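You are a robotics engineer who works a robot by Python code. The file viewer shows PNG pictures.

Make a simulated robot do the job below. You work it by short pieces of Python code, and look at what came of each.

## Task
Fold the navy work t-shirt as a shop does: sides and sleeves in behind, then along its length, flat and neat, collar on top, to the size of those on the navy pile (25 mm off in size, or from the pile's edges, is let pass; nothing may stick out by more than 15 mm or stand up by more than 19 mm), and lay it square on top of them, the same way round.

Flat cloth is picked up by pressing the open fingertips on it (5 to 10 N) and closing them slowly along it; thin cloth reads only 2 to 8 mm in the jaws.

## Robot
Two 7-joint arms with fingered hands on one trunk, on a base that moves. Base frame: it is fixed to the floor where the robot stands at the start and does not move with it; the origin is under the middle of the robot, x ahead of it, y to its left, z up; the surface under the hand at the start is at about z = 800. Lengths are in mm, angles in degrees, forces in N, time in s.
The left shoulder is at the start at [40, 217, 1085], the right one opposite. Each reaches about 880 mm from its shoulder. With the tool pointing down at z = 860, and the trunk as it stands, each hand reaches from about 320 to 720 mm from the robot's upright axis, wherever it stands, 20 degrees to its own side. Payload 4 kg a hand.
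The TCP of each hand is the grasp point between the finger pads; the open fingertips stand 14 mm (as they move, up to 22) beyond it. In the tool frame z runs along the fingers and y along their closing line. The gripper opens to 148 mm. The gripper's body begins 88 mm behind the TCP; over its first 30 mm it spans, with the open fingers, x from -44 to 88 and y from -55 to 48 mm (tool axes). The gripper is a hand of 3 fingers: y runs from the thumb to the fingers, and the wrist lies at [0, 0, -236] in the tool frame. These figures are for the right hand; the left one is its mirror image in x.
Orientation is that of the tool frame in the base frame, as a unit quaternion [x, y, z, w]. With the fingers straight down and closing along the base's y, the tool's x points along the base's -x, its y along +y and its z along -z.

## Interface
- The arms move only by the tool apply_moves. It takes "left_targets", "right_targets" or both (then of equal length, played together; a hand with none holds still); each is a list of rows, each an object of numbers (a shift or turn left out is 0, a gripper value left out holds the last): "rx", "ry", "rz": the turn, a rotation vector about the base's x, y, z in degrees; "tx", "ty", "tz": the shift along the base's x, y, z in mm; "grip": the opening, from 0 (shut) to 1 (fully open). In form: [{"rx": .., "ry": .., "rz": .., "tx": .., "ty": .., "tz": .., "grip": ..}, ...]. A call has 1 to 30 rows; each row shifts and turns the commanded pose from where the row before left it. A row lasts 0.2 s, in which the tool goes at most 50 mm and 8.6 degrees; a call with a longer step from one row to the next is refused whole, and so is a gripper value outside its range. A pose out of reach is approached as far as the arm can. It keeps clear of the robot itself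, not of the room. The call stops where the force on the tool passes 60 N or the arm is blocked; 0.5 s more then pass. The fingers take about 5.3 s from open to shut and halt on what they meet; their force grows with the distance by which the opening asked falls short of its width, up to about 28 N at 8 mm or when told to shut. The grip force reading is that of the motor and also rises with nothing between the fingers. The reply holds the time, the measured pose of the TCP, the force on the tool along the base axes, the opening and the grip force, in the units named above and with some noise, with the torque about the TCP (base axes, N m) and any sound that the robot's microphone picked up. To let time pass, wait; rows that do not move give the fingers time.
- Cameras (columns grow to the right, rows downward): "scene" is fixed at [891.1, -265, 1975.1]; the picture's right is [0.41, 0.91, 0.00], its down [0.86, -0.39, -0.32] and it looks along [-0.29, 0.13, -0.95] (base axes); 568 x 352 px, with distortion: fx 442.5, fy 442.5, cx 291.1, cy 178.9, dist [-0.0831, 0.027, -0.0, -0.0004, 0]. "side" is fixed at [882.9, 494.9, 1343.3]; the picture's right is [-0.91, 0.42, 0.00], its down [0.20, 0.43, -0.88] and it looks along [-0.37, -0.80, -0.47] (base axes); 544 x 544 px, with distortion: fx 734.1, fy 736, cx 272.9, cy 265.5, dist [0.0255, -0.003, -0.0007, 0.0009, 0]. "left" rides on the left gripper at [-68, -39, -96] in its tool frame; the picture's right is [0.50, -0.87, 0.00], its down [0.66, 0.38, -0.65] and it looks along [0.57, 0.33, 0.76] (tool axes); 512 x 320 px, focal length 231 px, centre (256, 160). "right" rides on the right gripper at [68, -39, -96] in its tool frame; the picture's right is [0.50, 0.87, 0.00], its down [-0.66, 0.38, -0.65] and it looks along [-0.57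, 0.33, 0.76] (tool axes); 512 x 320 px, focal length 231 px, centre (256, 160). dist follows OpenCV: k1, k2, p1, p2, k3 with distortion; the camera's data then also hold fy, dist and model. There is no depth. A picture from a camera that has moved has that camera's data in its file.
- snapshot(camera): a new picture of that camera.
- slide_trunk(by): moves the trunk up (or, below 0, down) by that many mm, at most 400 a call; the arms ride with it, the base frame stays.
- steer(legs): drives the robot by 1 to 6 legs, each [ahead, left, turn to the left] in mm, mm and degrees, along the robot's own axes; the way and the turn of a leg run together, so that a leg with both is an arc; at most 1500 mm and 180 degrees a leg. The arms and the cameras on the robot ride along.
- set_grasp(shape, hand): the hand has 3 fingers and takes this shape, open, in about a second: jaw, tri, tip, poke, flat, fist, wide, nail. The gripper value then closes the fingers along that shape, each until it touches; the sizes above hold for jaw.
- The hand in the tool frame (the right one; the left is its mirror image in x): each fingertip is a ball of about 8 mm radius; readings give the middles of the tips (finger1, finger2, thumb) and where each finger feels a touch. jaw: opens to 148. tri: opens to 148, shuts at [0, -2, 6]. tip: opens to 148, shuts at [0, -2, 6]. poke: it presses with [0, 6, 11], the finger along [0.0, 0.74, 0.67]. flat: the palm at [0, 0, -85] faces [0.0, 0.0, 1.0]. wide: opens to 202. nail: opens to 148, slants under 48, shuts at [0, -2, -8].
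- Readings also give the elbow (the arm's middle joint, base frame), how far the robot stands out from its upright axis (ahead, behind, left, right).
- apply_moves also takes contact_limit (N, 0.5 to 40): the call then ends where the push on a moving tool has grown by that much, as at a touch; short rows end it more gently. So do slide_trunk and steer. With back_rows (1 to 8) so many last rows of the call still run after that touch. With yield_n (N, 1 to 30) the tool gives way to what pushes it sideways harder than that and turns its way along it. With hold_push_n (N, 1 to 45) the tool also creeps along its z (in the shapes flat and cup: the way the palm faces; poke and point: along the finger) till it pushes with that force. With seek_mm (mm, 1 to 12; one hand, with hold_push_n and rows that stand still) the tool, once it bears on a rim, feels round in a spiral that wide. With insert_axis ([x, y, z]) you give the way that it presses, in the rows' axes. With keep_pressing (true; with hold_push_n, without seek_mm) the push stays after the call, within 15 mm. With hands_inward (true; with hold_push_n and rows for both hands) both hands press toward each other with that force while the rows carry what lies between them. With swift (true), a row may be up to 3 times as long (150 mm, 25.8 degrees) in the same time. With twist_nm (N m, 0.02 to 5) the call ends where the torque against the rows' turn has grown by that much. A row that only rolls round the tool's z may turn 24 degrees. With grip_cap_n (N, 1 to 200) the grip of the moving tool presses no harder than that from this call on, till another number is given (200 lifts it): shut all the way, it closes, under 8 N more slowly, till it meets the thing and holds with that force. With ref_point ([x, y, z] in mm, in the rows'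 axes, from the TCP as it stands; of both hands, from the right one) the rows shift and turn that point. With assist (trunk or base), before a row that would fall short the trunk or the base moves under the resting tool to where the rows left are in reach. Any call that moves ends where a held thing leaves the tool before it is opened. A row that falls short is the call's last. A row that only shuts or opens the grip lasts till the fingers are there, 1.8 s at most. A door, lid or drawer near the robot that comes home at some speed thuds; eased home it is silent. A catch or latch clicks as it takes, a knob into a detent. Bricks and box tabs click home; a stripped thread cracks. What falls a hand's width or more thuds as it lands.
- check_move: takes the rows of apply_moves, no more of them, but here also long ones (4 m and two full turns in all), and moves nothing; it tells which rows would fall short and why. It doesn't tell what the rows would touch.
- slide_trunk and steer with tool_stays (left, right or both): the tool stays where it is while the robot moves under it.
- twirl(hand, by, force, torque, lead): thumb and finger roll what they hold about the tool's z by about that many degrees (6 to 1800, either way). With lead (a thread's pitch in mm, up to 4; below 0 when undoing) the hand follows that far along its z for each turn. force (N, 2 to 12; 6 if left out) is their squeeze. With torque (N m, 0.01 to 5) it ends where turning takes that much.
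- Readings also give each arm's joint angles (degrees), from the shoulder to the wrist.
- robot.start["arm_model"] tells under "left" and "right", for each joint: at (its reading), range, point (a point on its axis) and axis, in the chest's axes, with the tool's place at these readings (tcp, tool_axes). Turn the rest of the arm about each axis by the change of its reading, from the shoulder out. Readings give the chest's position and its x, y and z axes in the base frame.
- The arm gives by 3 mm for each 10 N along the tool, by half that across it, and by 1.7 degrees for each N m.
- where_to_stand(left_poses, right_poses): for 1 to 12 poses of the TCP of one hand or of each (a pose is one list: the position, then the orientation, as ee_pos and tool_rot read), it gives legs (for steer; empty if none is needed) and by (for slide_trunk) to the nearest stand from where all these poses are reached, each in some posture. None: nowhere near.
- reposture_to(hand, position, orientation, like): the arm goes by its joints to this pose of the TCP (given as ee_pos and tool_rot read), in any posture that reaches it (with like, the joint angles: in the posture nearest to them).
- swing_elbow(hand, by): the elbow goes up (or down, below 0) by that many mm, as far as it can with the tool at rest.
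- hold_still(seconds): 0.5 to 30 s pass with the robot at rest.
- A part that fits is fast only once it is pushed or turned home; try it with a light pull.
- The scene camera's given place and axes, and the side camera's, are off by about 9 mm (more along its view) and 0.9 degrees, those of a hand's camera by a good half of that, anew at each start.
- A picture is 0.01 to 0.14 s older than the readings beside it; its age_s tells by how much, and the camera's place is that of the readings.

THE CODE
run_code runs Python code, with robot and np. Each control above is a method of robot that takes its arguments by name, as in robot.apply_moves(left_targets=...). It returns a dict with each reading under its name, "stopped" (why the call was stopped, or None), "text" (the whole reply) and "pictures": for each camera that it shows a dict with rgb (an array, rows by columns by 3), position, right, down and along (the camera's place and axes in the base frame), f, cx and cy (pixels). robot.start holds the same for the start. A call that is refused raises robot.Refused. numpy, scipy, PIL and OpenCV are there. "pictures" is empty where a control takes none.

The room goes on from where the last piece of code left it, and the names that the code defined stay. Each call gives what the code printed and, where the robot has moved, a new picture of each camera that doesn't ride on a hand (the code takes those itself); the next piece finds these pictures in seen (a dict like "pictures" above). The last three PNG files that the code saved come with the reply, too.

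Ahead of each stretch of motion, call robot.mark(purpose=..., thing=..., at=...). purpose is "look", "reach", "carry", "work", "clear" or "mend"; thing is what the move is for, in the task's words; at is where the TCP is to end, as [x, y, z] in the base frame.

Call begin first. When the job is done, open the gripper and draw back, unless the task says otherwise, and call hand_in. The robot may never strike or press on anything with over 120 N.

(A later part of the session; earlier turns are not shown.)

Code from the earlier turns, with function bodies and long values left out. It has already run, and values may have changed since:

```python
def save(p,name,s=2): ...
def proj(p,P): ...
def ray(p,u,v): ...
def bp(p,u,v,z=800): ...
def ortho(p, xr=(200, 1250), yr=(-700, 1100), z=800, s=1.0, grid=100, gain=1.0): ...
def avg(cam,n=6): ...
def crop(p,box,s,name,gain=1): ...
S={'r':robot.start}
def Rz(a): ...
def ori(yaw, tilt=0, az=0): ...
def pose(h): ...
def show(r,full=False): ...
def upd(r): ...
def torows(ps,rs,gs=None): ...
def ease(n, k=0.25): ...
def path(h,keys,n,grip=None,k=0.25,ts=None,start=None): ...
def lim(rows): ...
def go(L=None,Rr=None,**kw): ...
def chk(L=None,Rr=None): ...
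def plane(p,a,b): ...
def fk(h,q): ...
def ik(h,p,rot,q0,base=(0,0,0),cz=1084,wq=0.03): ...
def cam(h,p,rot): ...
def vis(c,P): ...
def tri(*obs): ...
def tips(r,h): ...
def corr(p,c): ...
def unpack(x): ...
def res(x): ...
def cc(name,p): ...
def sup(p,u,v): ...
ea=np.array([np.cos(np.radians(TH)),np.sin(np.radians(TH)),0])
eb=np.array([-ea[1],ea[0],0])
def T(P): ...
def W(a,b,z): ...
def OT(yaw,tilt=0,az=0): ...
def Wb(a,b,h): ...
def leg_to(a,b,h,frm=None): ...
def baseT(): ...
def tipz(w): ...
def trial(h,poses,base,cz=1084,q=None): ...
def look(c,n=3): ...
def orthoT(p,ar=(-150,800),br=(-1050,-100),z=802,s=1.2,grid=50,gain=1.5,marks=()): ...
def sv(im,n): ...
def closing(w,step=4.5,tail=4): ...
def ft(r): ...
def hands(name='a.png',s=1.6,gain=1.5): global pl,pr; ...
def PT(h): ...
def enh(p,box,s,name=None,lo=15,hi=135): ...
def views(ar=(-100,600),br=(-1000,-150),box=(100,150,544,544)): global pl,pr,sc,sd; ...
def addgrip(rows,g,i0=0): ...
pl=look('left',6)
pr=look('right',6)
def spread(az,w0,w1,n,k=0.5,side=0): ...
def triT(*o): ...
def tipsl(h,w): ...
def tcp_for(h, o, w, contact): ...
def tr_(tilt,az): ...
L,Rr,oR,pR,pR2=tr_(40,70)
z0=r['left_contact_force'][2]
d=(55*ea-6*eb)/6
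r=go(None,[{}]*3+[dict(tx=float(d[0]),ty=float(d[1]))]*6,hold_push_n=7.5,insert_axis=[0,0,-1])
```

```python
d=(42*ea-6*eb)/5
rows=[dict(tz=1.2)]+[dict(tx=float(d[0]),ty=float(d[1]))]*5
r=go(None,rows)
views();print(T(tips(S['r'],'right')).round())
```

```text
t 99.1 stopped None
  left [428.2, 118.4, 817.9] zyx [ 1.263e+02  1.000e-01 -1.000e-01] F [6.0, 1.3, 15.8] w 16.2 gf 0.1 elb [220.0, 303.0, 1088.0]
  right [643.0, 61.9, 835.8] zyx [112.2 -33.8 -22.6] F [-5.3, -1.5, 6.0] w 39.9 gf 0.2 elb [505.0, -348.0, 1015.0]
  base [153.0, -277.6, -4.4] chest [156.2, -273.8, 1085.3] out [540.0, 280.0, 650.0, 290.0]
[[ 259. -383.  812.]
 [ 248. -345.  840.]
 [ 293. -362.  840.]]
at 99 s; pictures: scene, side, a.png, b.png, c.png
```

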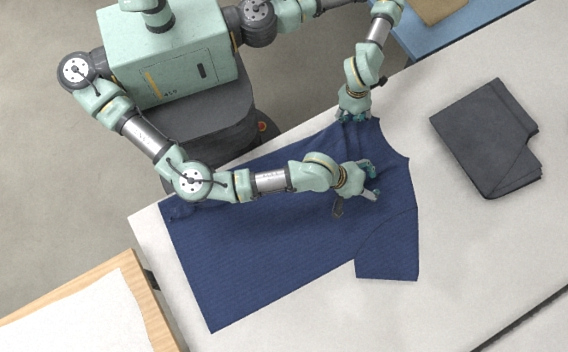

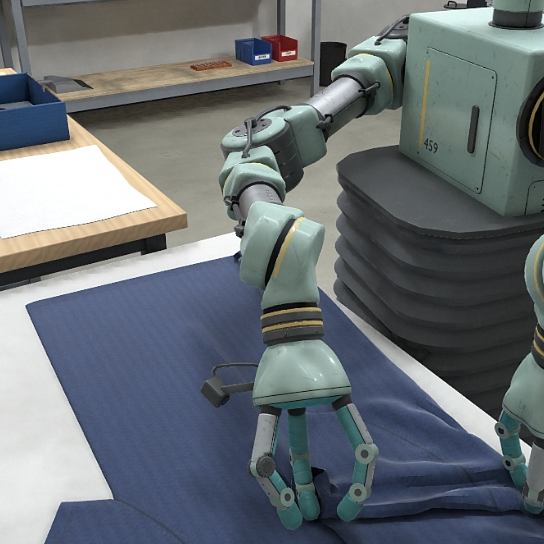

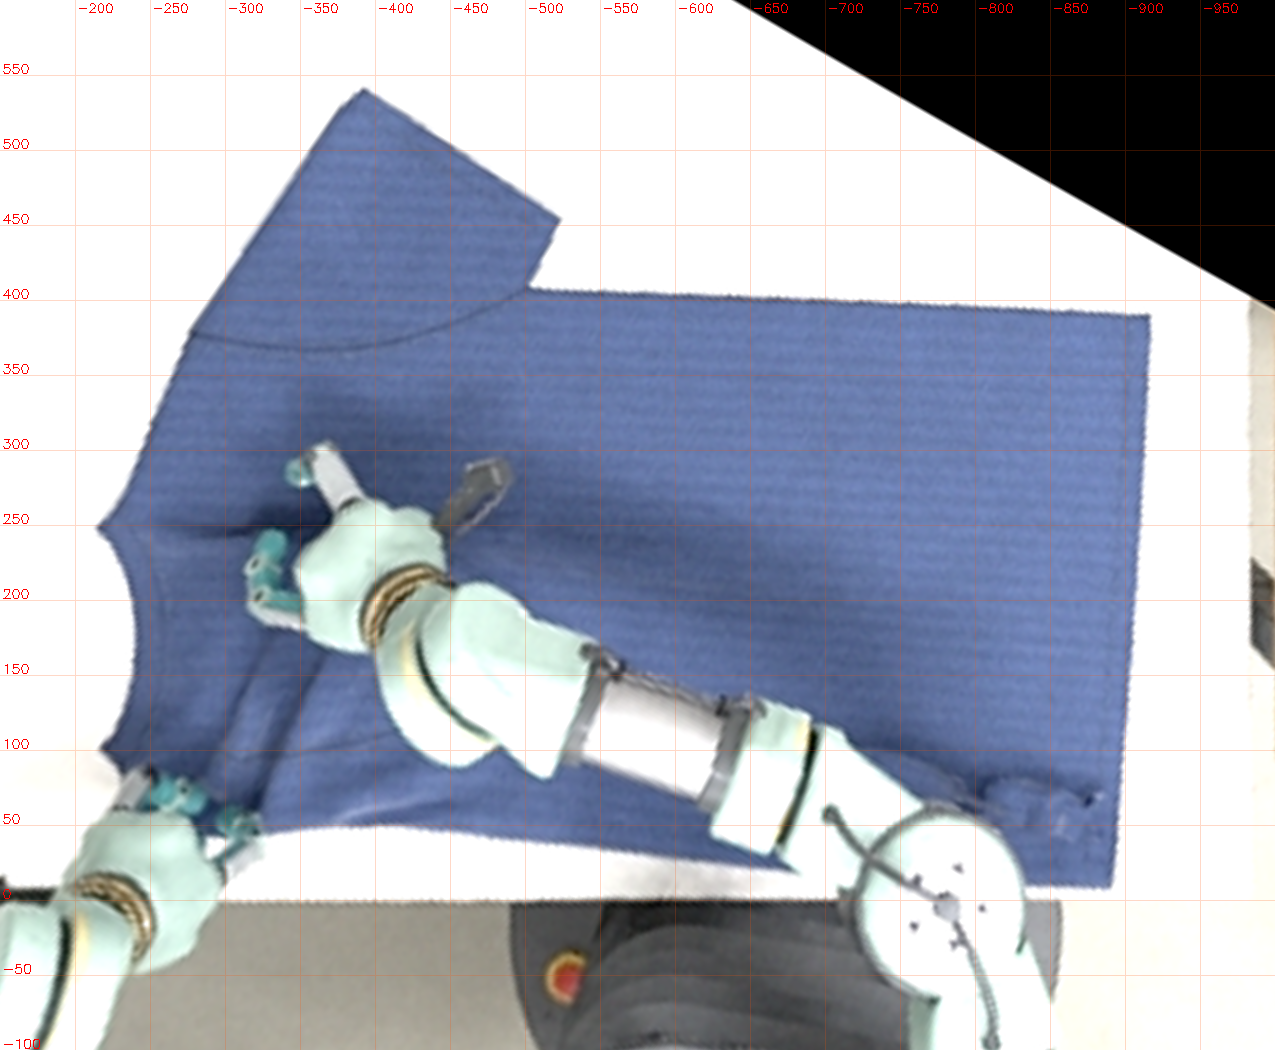

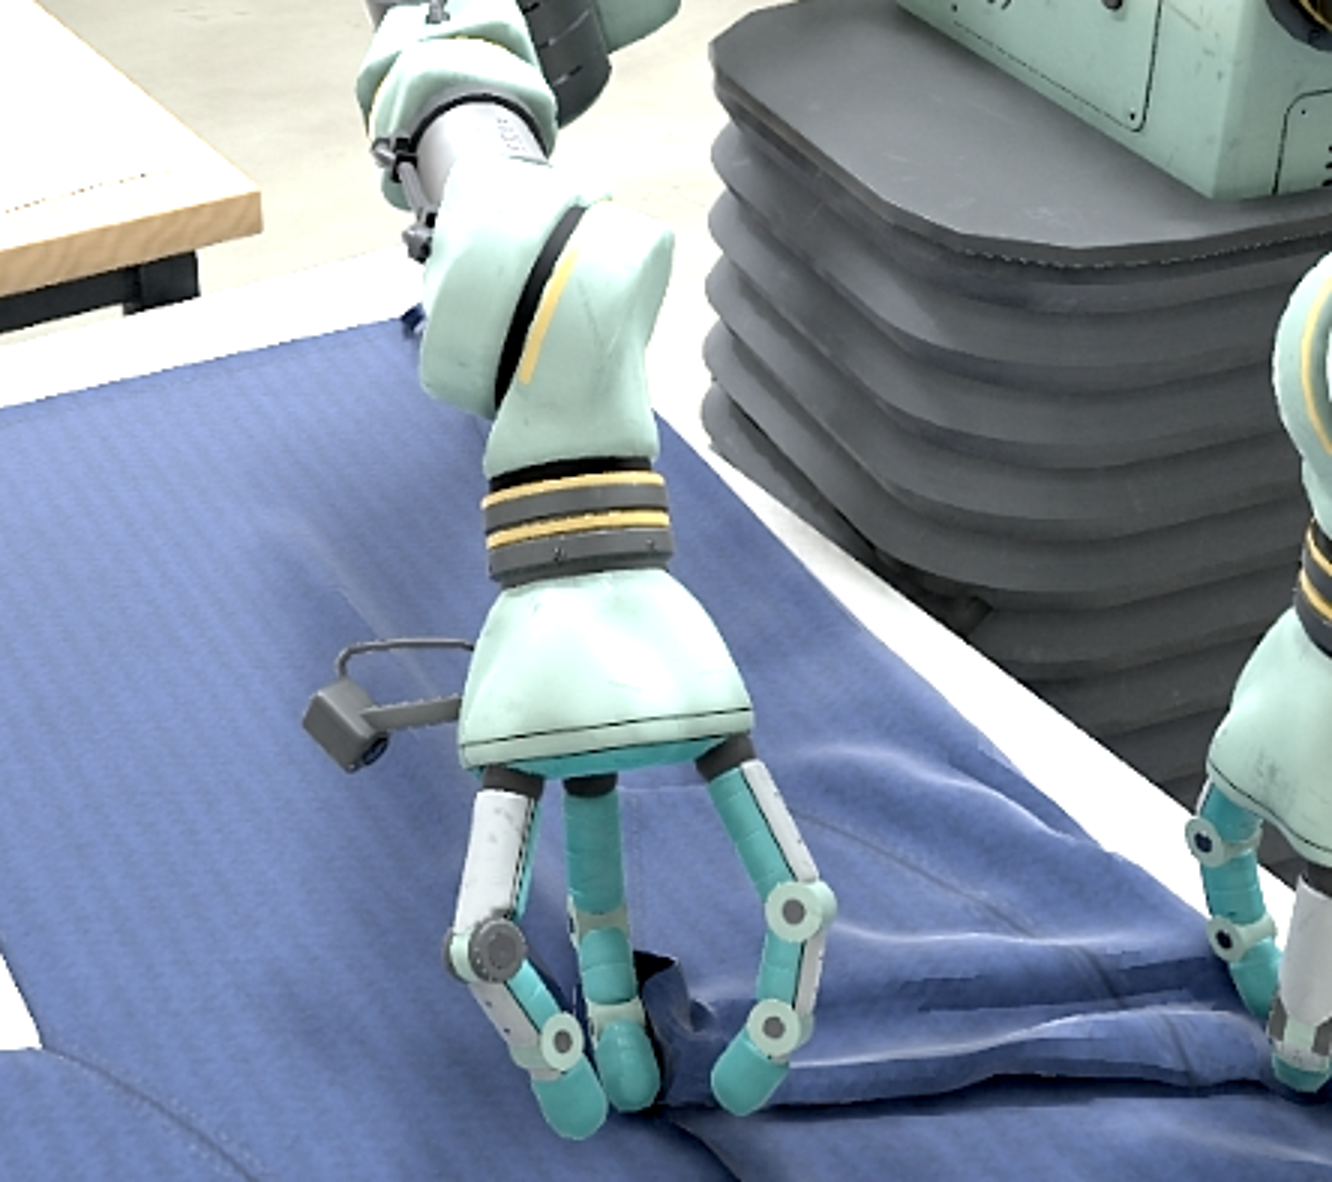

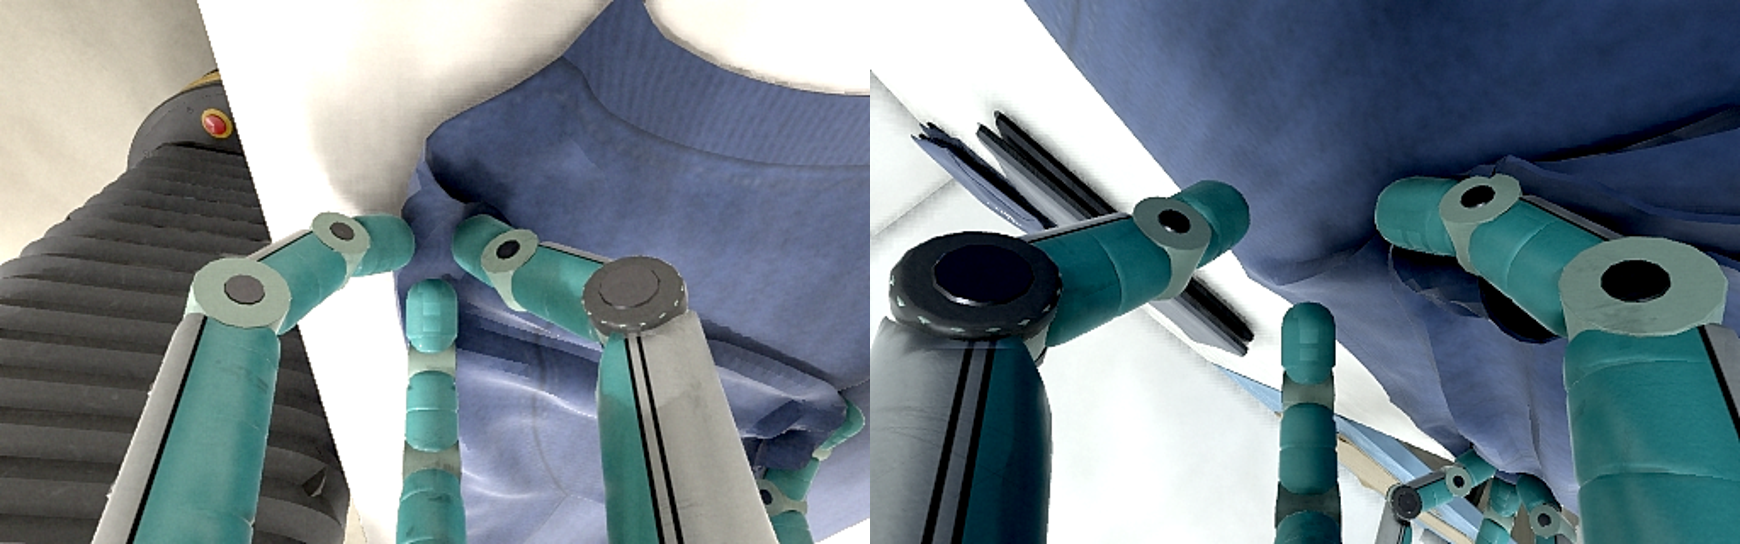

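```python
robot.mark(purpose='reach',thing='navy work t-shirt (far hem corner)',at=[float(v) for v in W(360,-885,880)])
p0=PT('right')
Rr=path('right',[(W(p0[0]+8,p0[1]-8,875),oR),(W(310,-620,915),OT(75,20,60)),(W(350,-880,885),OT(45))],18,ts=[0,0.12,0.55,1],grip=30/148)
d=(-20*ea+5*eb)/5
L=[{}]*4+[dict(tx=float(d[0]),ty=float(d[1]))]*5+[{}]*9
print(lim(Rr));r=chk(L,Rr)
if 'fall short' not in r['text']:
    r=go(L,Rr);views()
```

```text
(np.float64(49.6), np.float64(5.4))
every row is in reach
left fingertips at the last pose, as now bent (base frame): [[392.0, 128.0, 808.0], [408.0, 106.0, 808.0], [419.0, 131.0, 808.0]]
right fingertips at the last pose, as now bent (base frame): [[751.0, -451.0, 879.0], [782.0, -413.0, 879.0], [799.0, -458.0, 879.0]]
t 103.4 stopped None
  left [408.3, 120.8, 818.0] zyx [125.7   0.2  -0.2] F [8.0, -0.1, 17.2] w 15.8 gf 0.0 elb [195.0, 303.0, 1091.0]
  right [777.9, -440.9, 885.0] zyx [50.7 -0.3  0.1] F [-1.3, 0.2, 2.8] w 30.0 gf 0.1 elb [531.0, -580.0, 1130.0]
  base [153.0, -277.7, -4.4] chest [157.3, -275.7, 1085.3] out [690.0, 280.0, 650.0, 350.0]
at 103 s; pictures: scene, side, a.png, b.png, c.png
```

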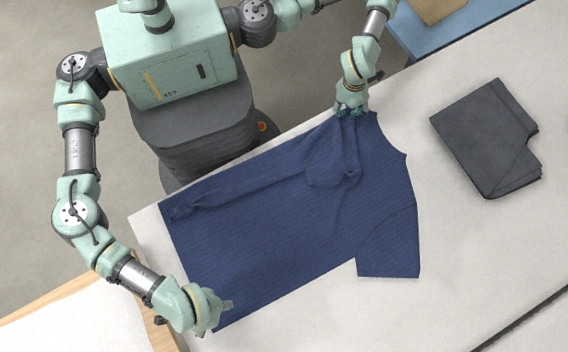

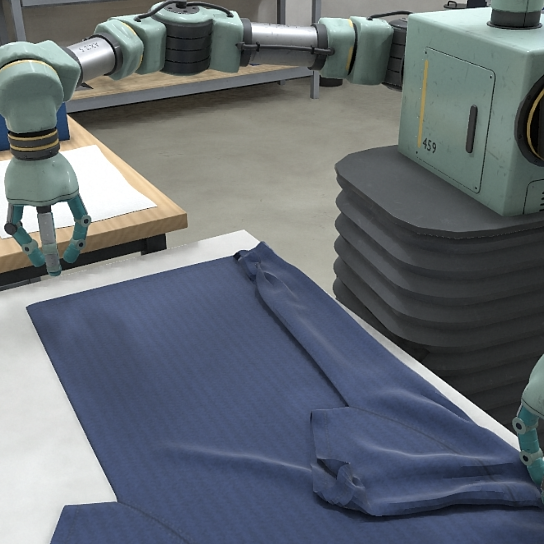

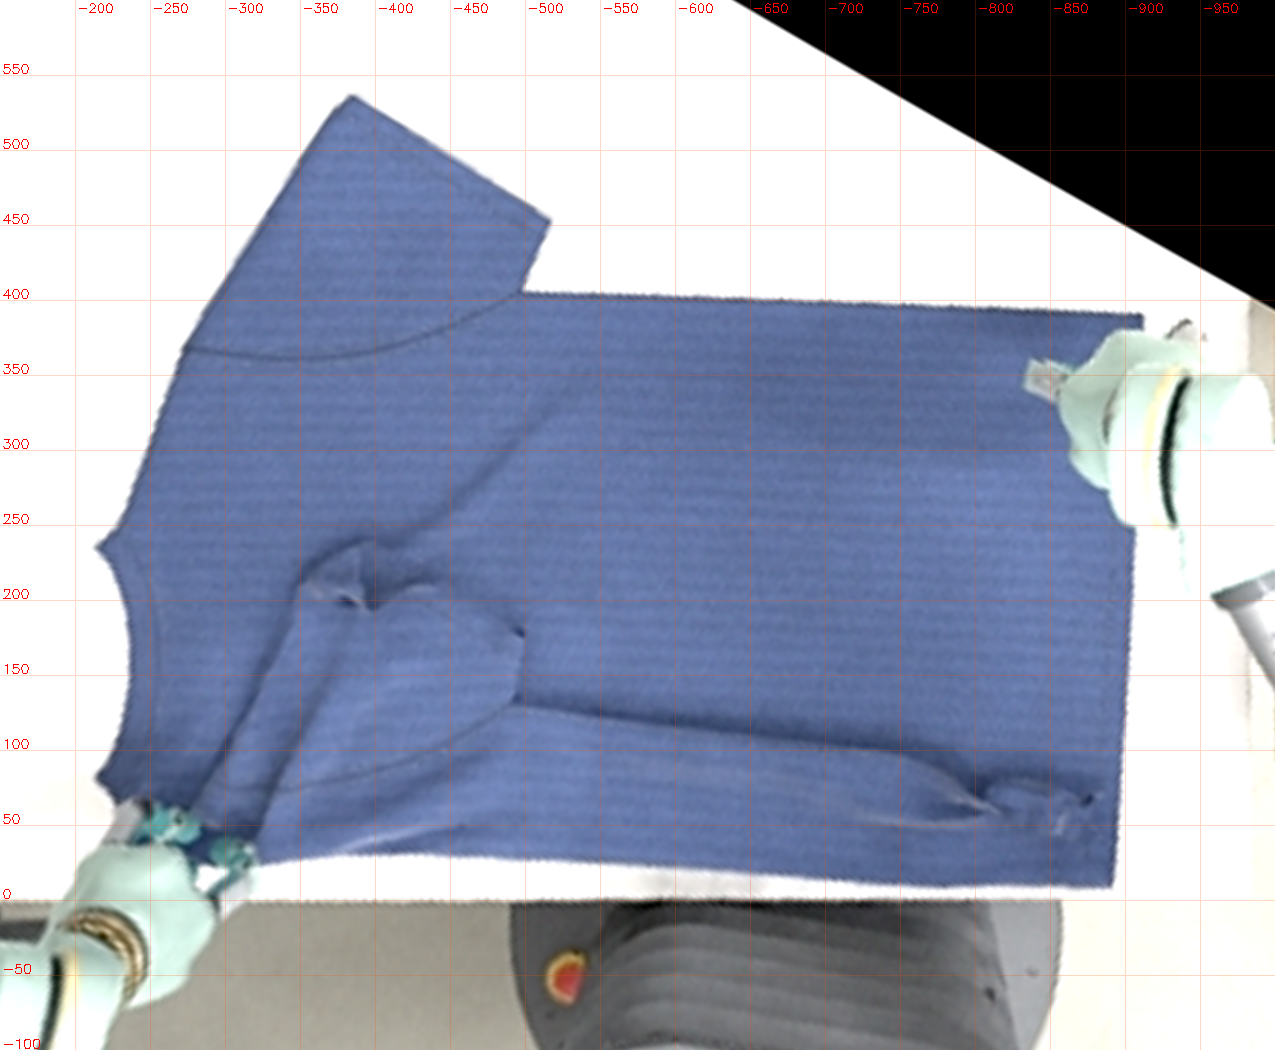

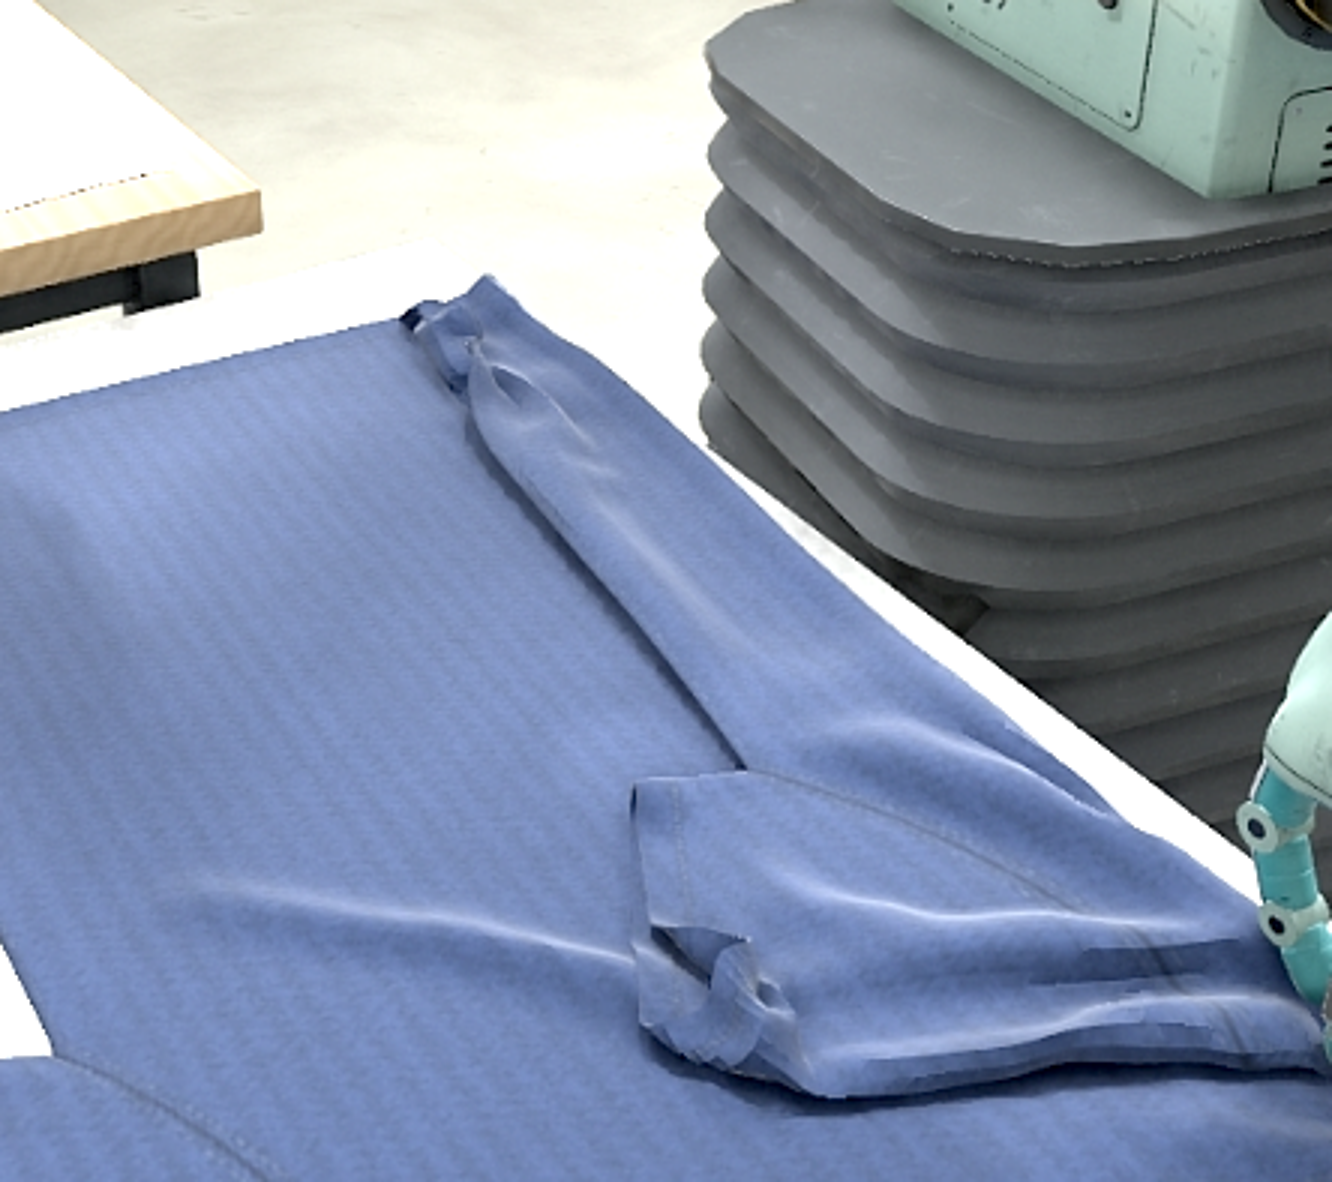

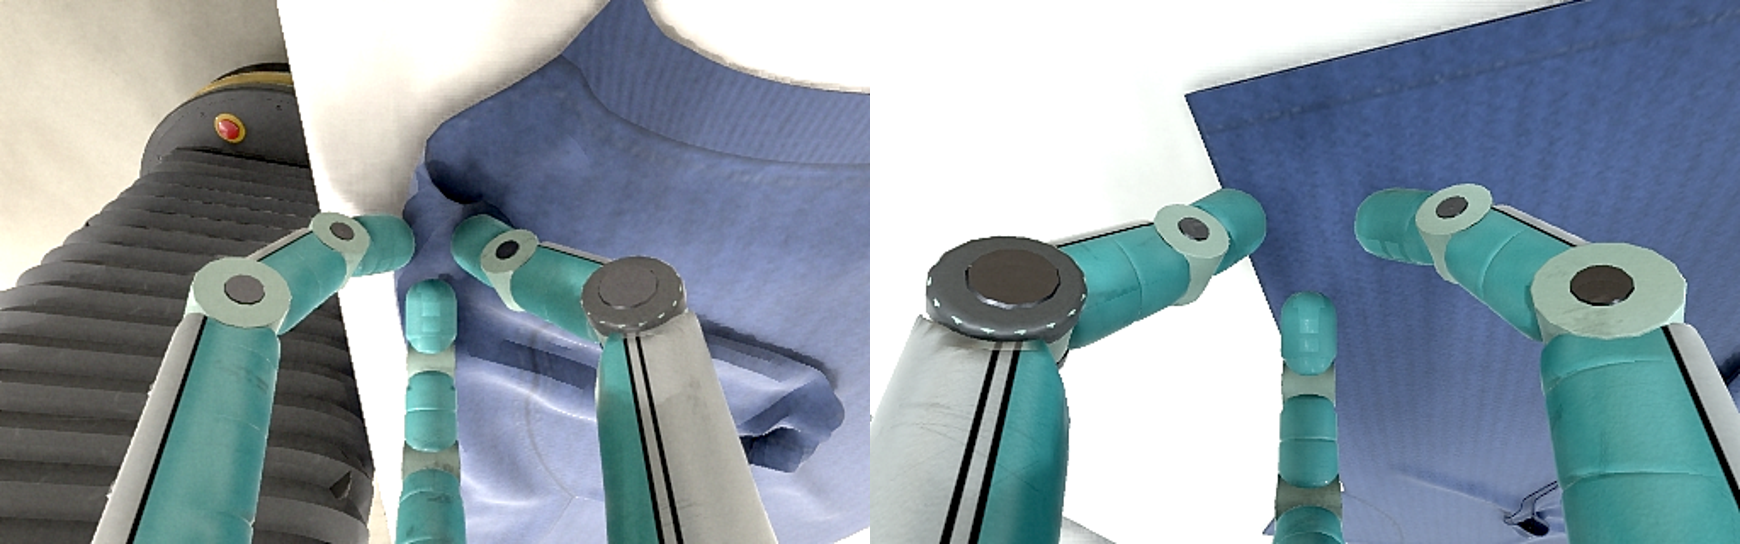

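```python
p0=PT('left')
robot.mark(purpose='work',thing='navy work t-shirt (pat the near cuff flat)',at=[float(v) for v in W(212,-386,822)])
L=path('left',[(W(p0[0]+3,p0[1],845),OT(118)),(W(130,-335,868),OT(105)),(W(208,-385,850),OT(92)),(W(212,-386,822),OT(90))],13,ts=[0,0.17,0.5,0.8,1],grip=20/148)
r=go(L,None);ft(r)
w0=40
oL=OT(100,16,10)
mid=W(536-33*0.98,-385-33*0.2,802)     # point between the two lower fingertips
def tcp2(h,o,w,mid):
    t=o.apply(tipsl(h,w));return np.array(mid)-(t[0]+t[1])/2+np.array([0,0,8])
gLw=tcp2('left',oL,w0,mid);print(T(gLw),T(gLw+oL.apply(tipsl('left',w0))).round())
gRw=W(390-8-28*0.707,-912+8+28*0.707,816)
robot.mark(purpose='reach',thing='navy work t-shirt (far sleeve and hem corner)',at=[float(v) for v in gLw])
L=path('left',[(W(216,-386,850),OT(90)),(W(370,-390,885),OT(96,8,10)),(gLw+np.array([0,0,30]),oL)],13,ts=[0,0.14,0.57,1],grip=w0/148)
Rr=path('right',[(gRw+np.array([0,0,30]),OT(45))],13,grip=w0/148)
r=chk(L+[dict(tz=-32)],Rr+[dict(tz=-32)])
if 'fall short' not in r['text']:
    r=go(L,Rr);views()
    tl=T(tips(S['r'],'left'));tr=T(tips(S['r'],'right'))
    sv(np.hstack([orthoT(pl,(400,600),(-520,-280),s=3.5,marks=tl),orthoT(pr,(250,450),(-990,-780),s=3.5,marks=tr)]),'c.png')
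```

```text
t 106.5 stopped None
  left [590.4, 37.6, 819.8] zyx [95.7 -0.1  0.2] F [4.8, -0.2, 7.7] w 19.8 gf 0.2 elb [403.0, 247.0, 1066.0]
  right [777.9, -440.7, 885.1] zyx [50.7 -0.3  0. ] F [-1.6, 0.0, 2.8] w 30.0 gf 0.1 elb [530.0, -582.0, 1131.0]
  base [153.0, -277.6, -4.4] chest [158.3, -275.3, 1084.6] out [690.0, 280.0, 610.0, 350.0]
['left_finger_force: 0.2', 'left_fingertips: [[-16.2, 8.8, 6.5], [16.1, 9.7, 6.7], [-0.1, -17.6, 5.4]]', 'right_finger_force: 0.1', 'right_fingertips: [[19.7, 10.8, 5.7], [-20.4, 10.4, 5.8], [0.1, -23.3, 5.7]]']
[ 515.28451276 -389.55028476  819.62649316] [[ 499. -368.  810.]
 [ 508. -415.  810.]
 [ 543. -385.  822.]]
every row is in reach
left fingertips at the last pose, as now bent (base frame): [[882.0, 77.0, 808.0], [891.0, 46.0, 808.0], [912.0, 69.0, 815.0]]
right fingertips at the last pose, as now bent (base frame): [[768.0, -452.0, 808.0], [793.0, -421.0, 808.0], [807.0, -458.0, 808.0]]
t 110.8 stopped None
  left [893.2, 63.5, 848.0] zyx [105.7  -0.5 -15.9] F [3.3, 1.3, 6.0] w 41.2 gf 0.0 elb [548.0, 77.0, 1074.0]
  right [788.4, -443.3, 846.0] zyx [50.8 -0.3  0. ] F [-1.1, 0.2, 3.3] w 39.6 gf 0.0 elb [534.0, -573.0, 1106.0]
  base [153.0, -277.6, -4.4] chest [159.6, -275.5, 1084.6] out [770.0, 280.0, 490.0, 340.0]
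at 111 s; pictures: scene, side, a.png, b.png, c.png
```

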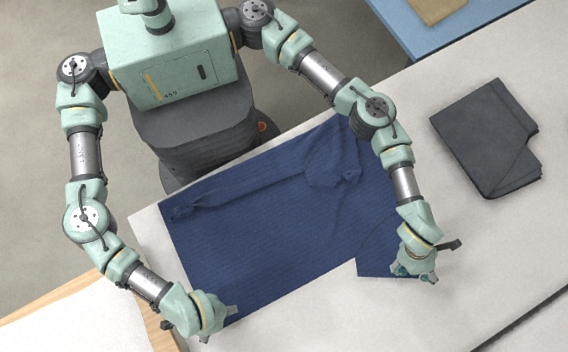

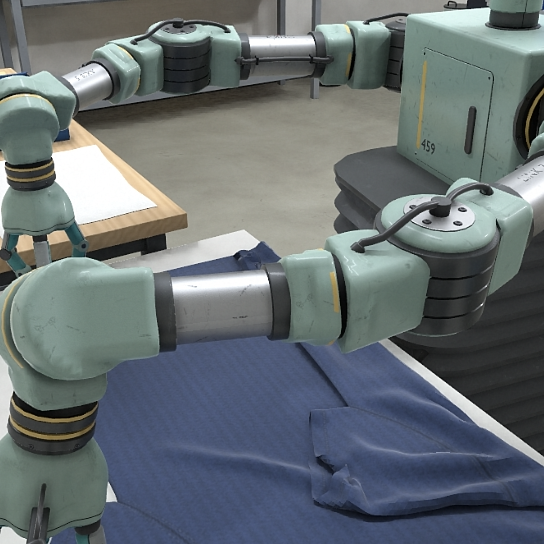

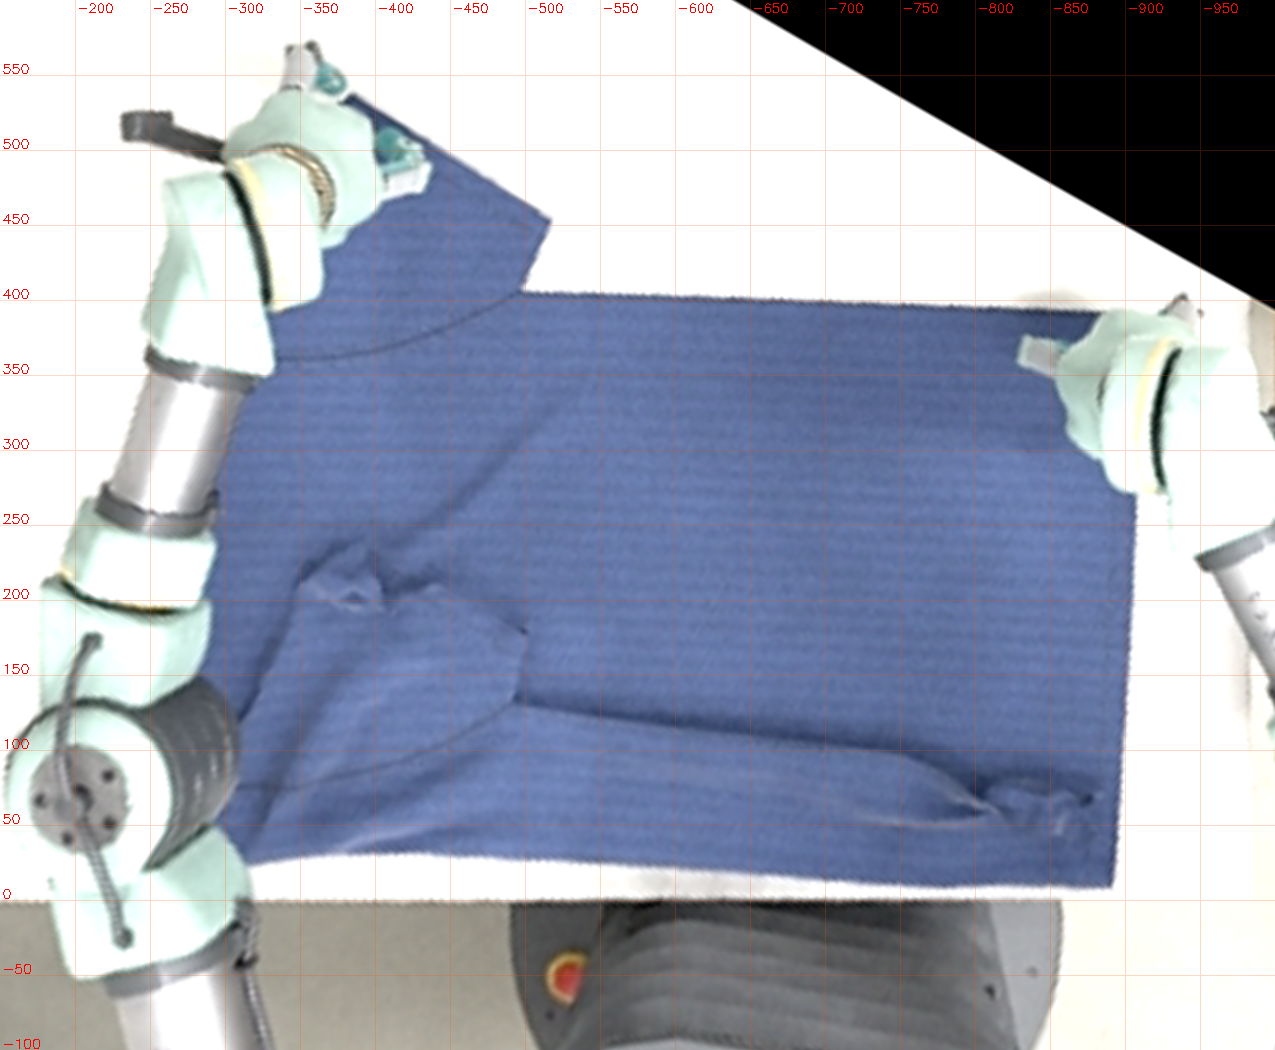

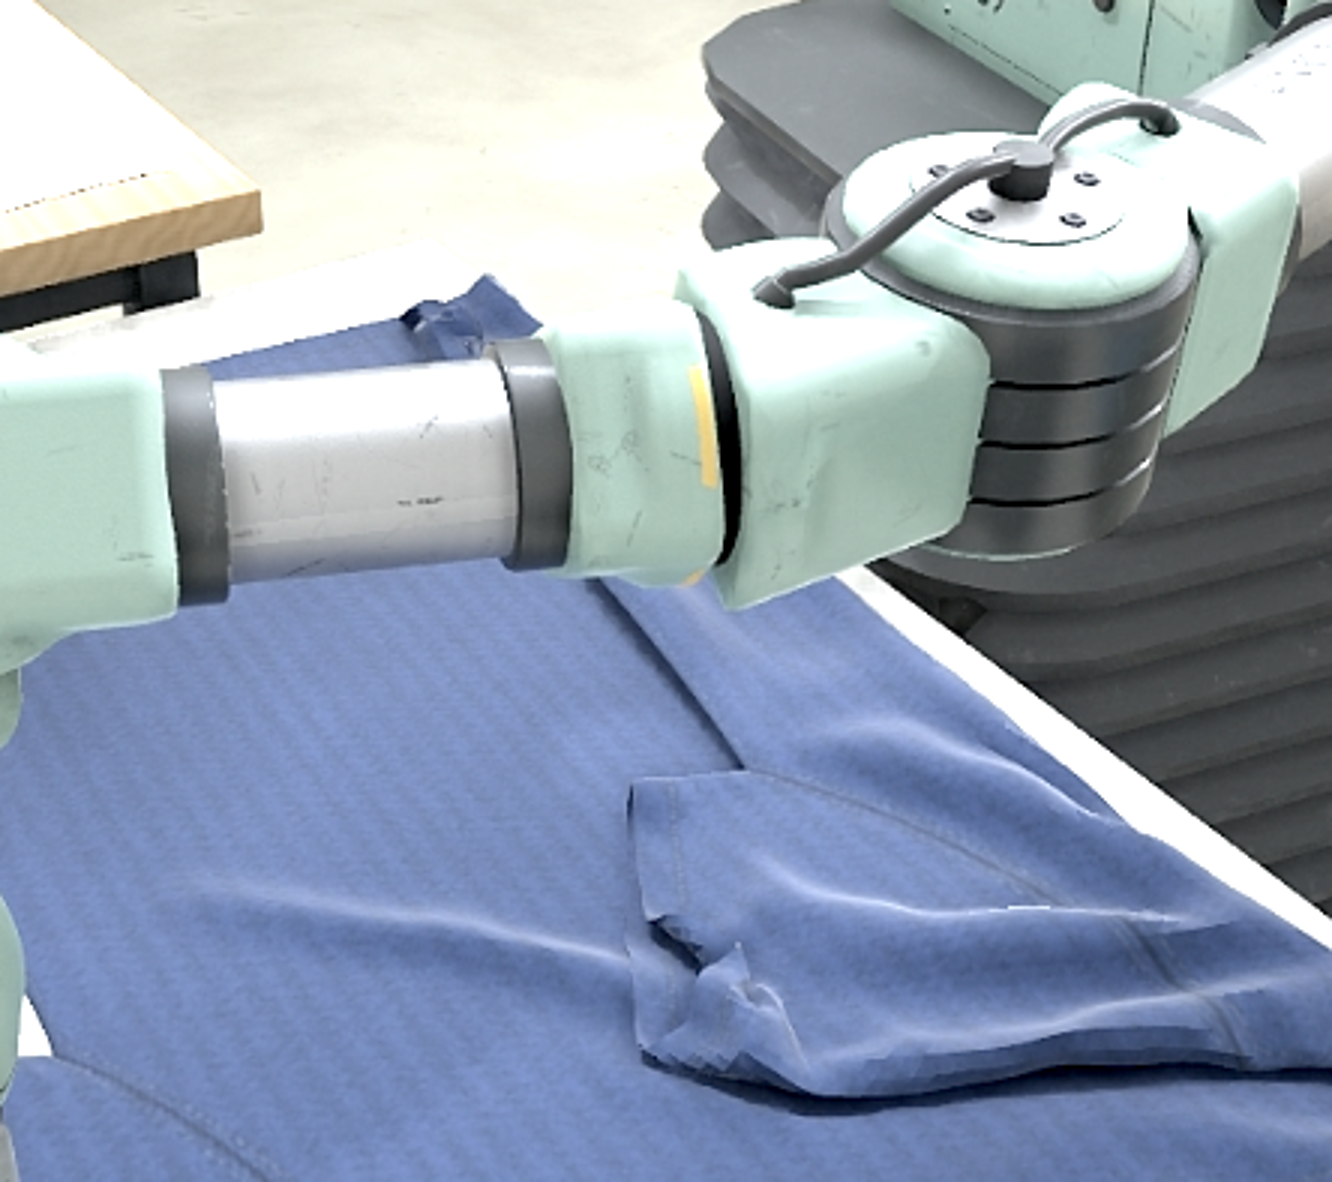

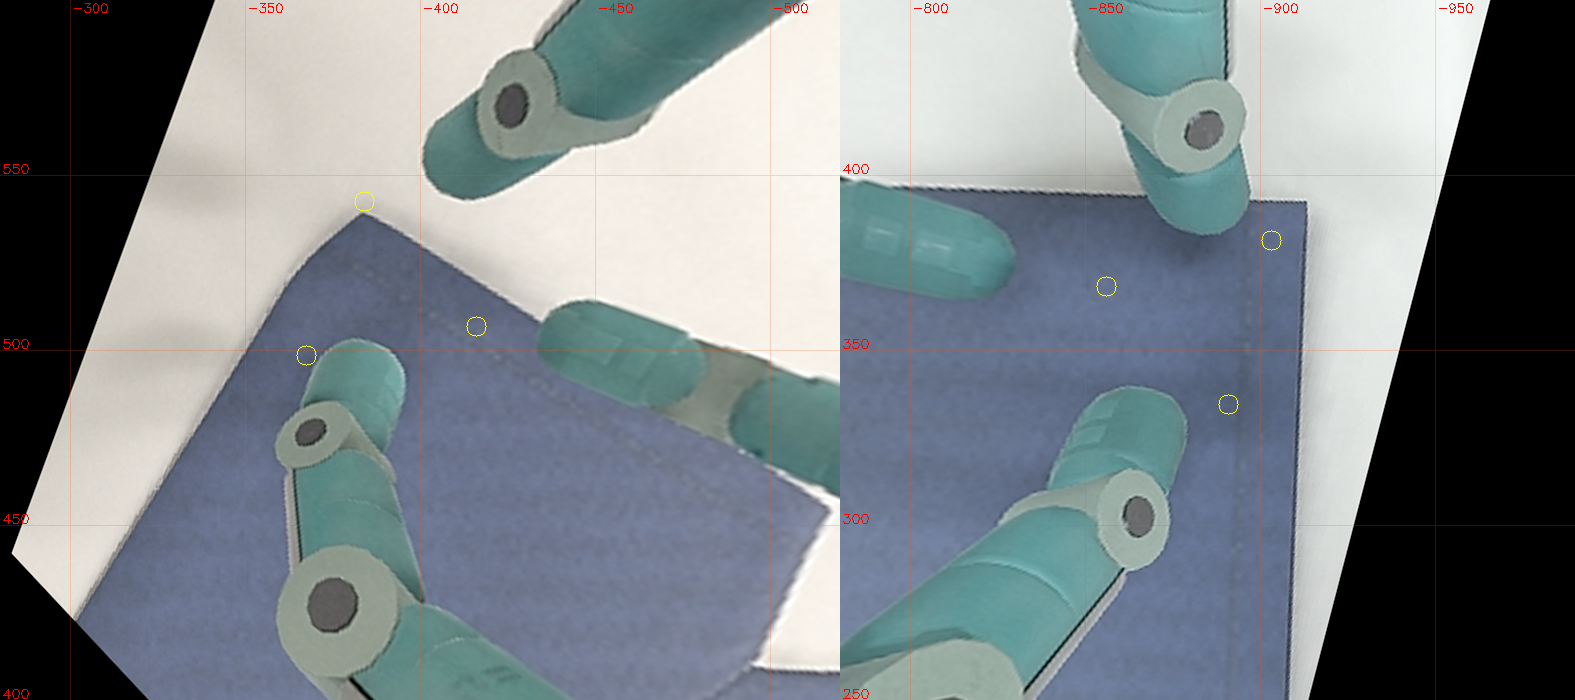

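```python
L=path('left',[(gLw+5*ea+3*eb+np.array([0,0,1.5]),oL)],3,k=0);Rr=path('right',[(gRw+4*ea-3*eb+np.array([0,0,1.5]),OT(45))],3,k=0)
go(L,Rr)
C=closing(40,step=4,tail=4);CL=[dict(c,tz=-0.35) for c in C[:-3]]+C[-3:]
r=go([{}]*4+CL,[{}]*4+C,hold_push_n=12,insert_axis=[0,0,-1]);ft(r)
views()
```

```text
t 111.9 stopped None
  left [898.3, 66.6, 821.2] zyx [ 1.057e+02 -1.000e-01 -1.610e+01] F [3.7, 1.2, 6.0] w 41.2 gf 0.2 elb [551.0, 68.0, 1059.0]
  right [794.3, -446.2, 817.6] zyx [50.3  0.5  0.1] F [-1.6, -0.2, 5.1] w 39.6 gf 0.2 elb [537.0, -562.0, 1088.0]
  base [153.0, -277.6, -4.4] chest [159.8, -275.5, 1084.6] out [770.0, 280.0, 490.0, 330.0]
t 118.0 stopped None
  left [898.1, 66.9, 812.5] zyx [105.6   0.3 -16.1] F [3.2, 1.0, 12.1] w 15.8 gf 27.7 elb [552.0, 64.0, 1054.0]
  right [794.9, -446.4, 813.0] zyx [50.3  0.1 -0.3] F [-0.1, 0.2, 11.0] w 14.5 gf 28.0 elb [537.0, -561.0, 1084.0]
  base [153.0, -277.6, -4.4] chest [157.8, -275.6, 1084.6] out [760.0, 280.0, 490.0, 330.0]
['left_finger_force: 27.7', 'left_fingertips: [[-6.7, 1.9, 0.4], [7.6, 2.9, 1.7], [0.6, -9.3, 3.0]]', 'right_finger_force: 28.0', 'right_fingertips: [[6.6, 6.2, 1.2], [-4.6, 2.4, 1.2], [0.5, -8.3, 3.2]]']
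at 118 s; pictures: scene, side, a.png, b.png, c.png
```

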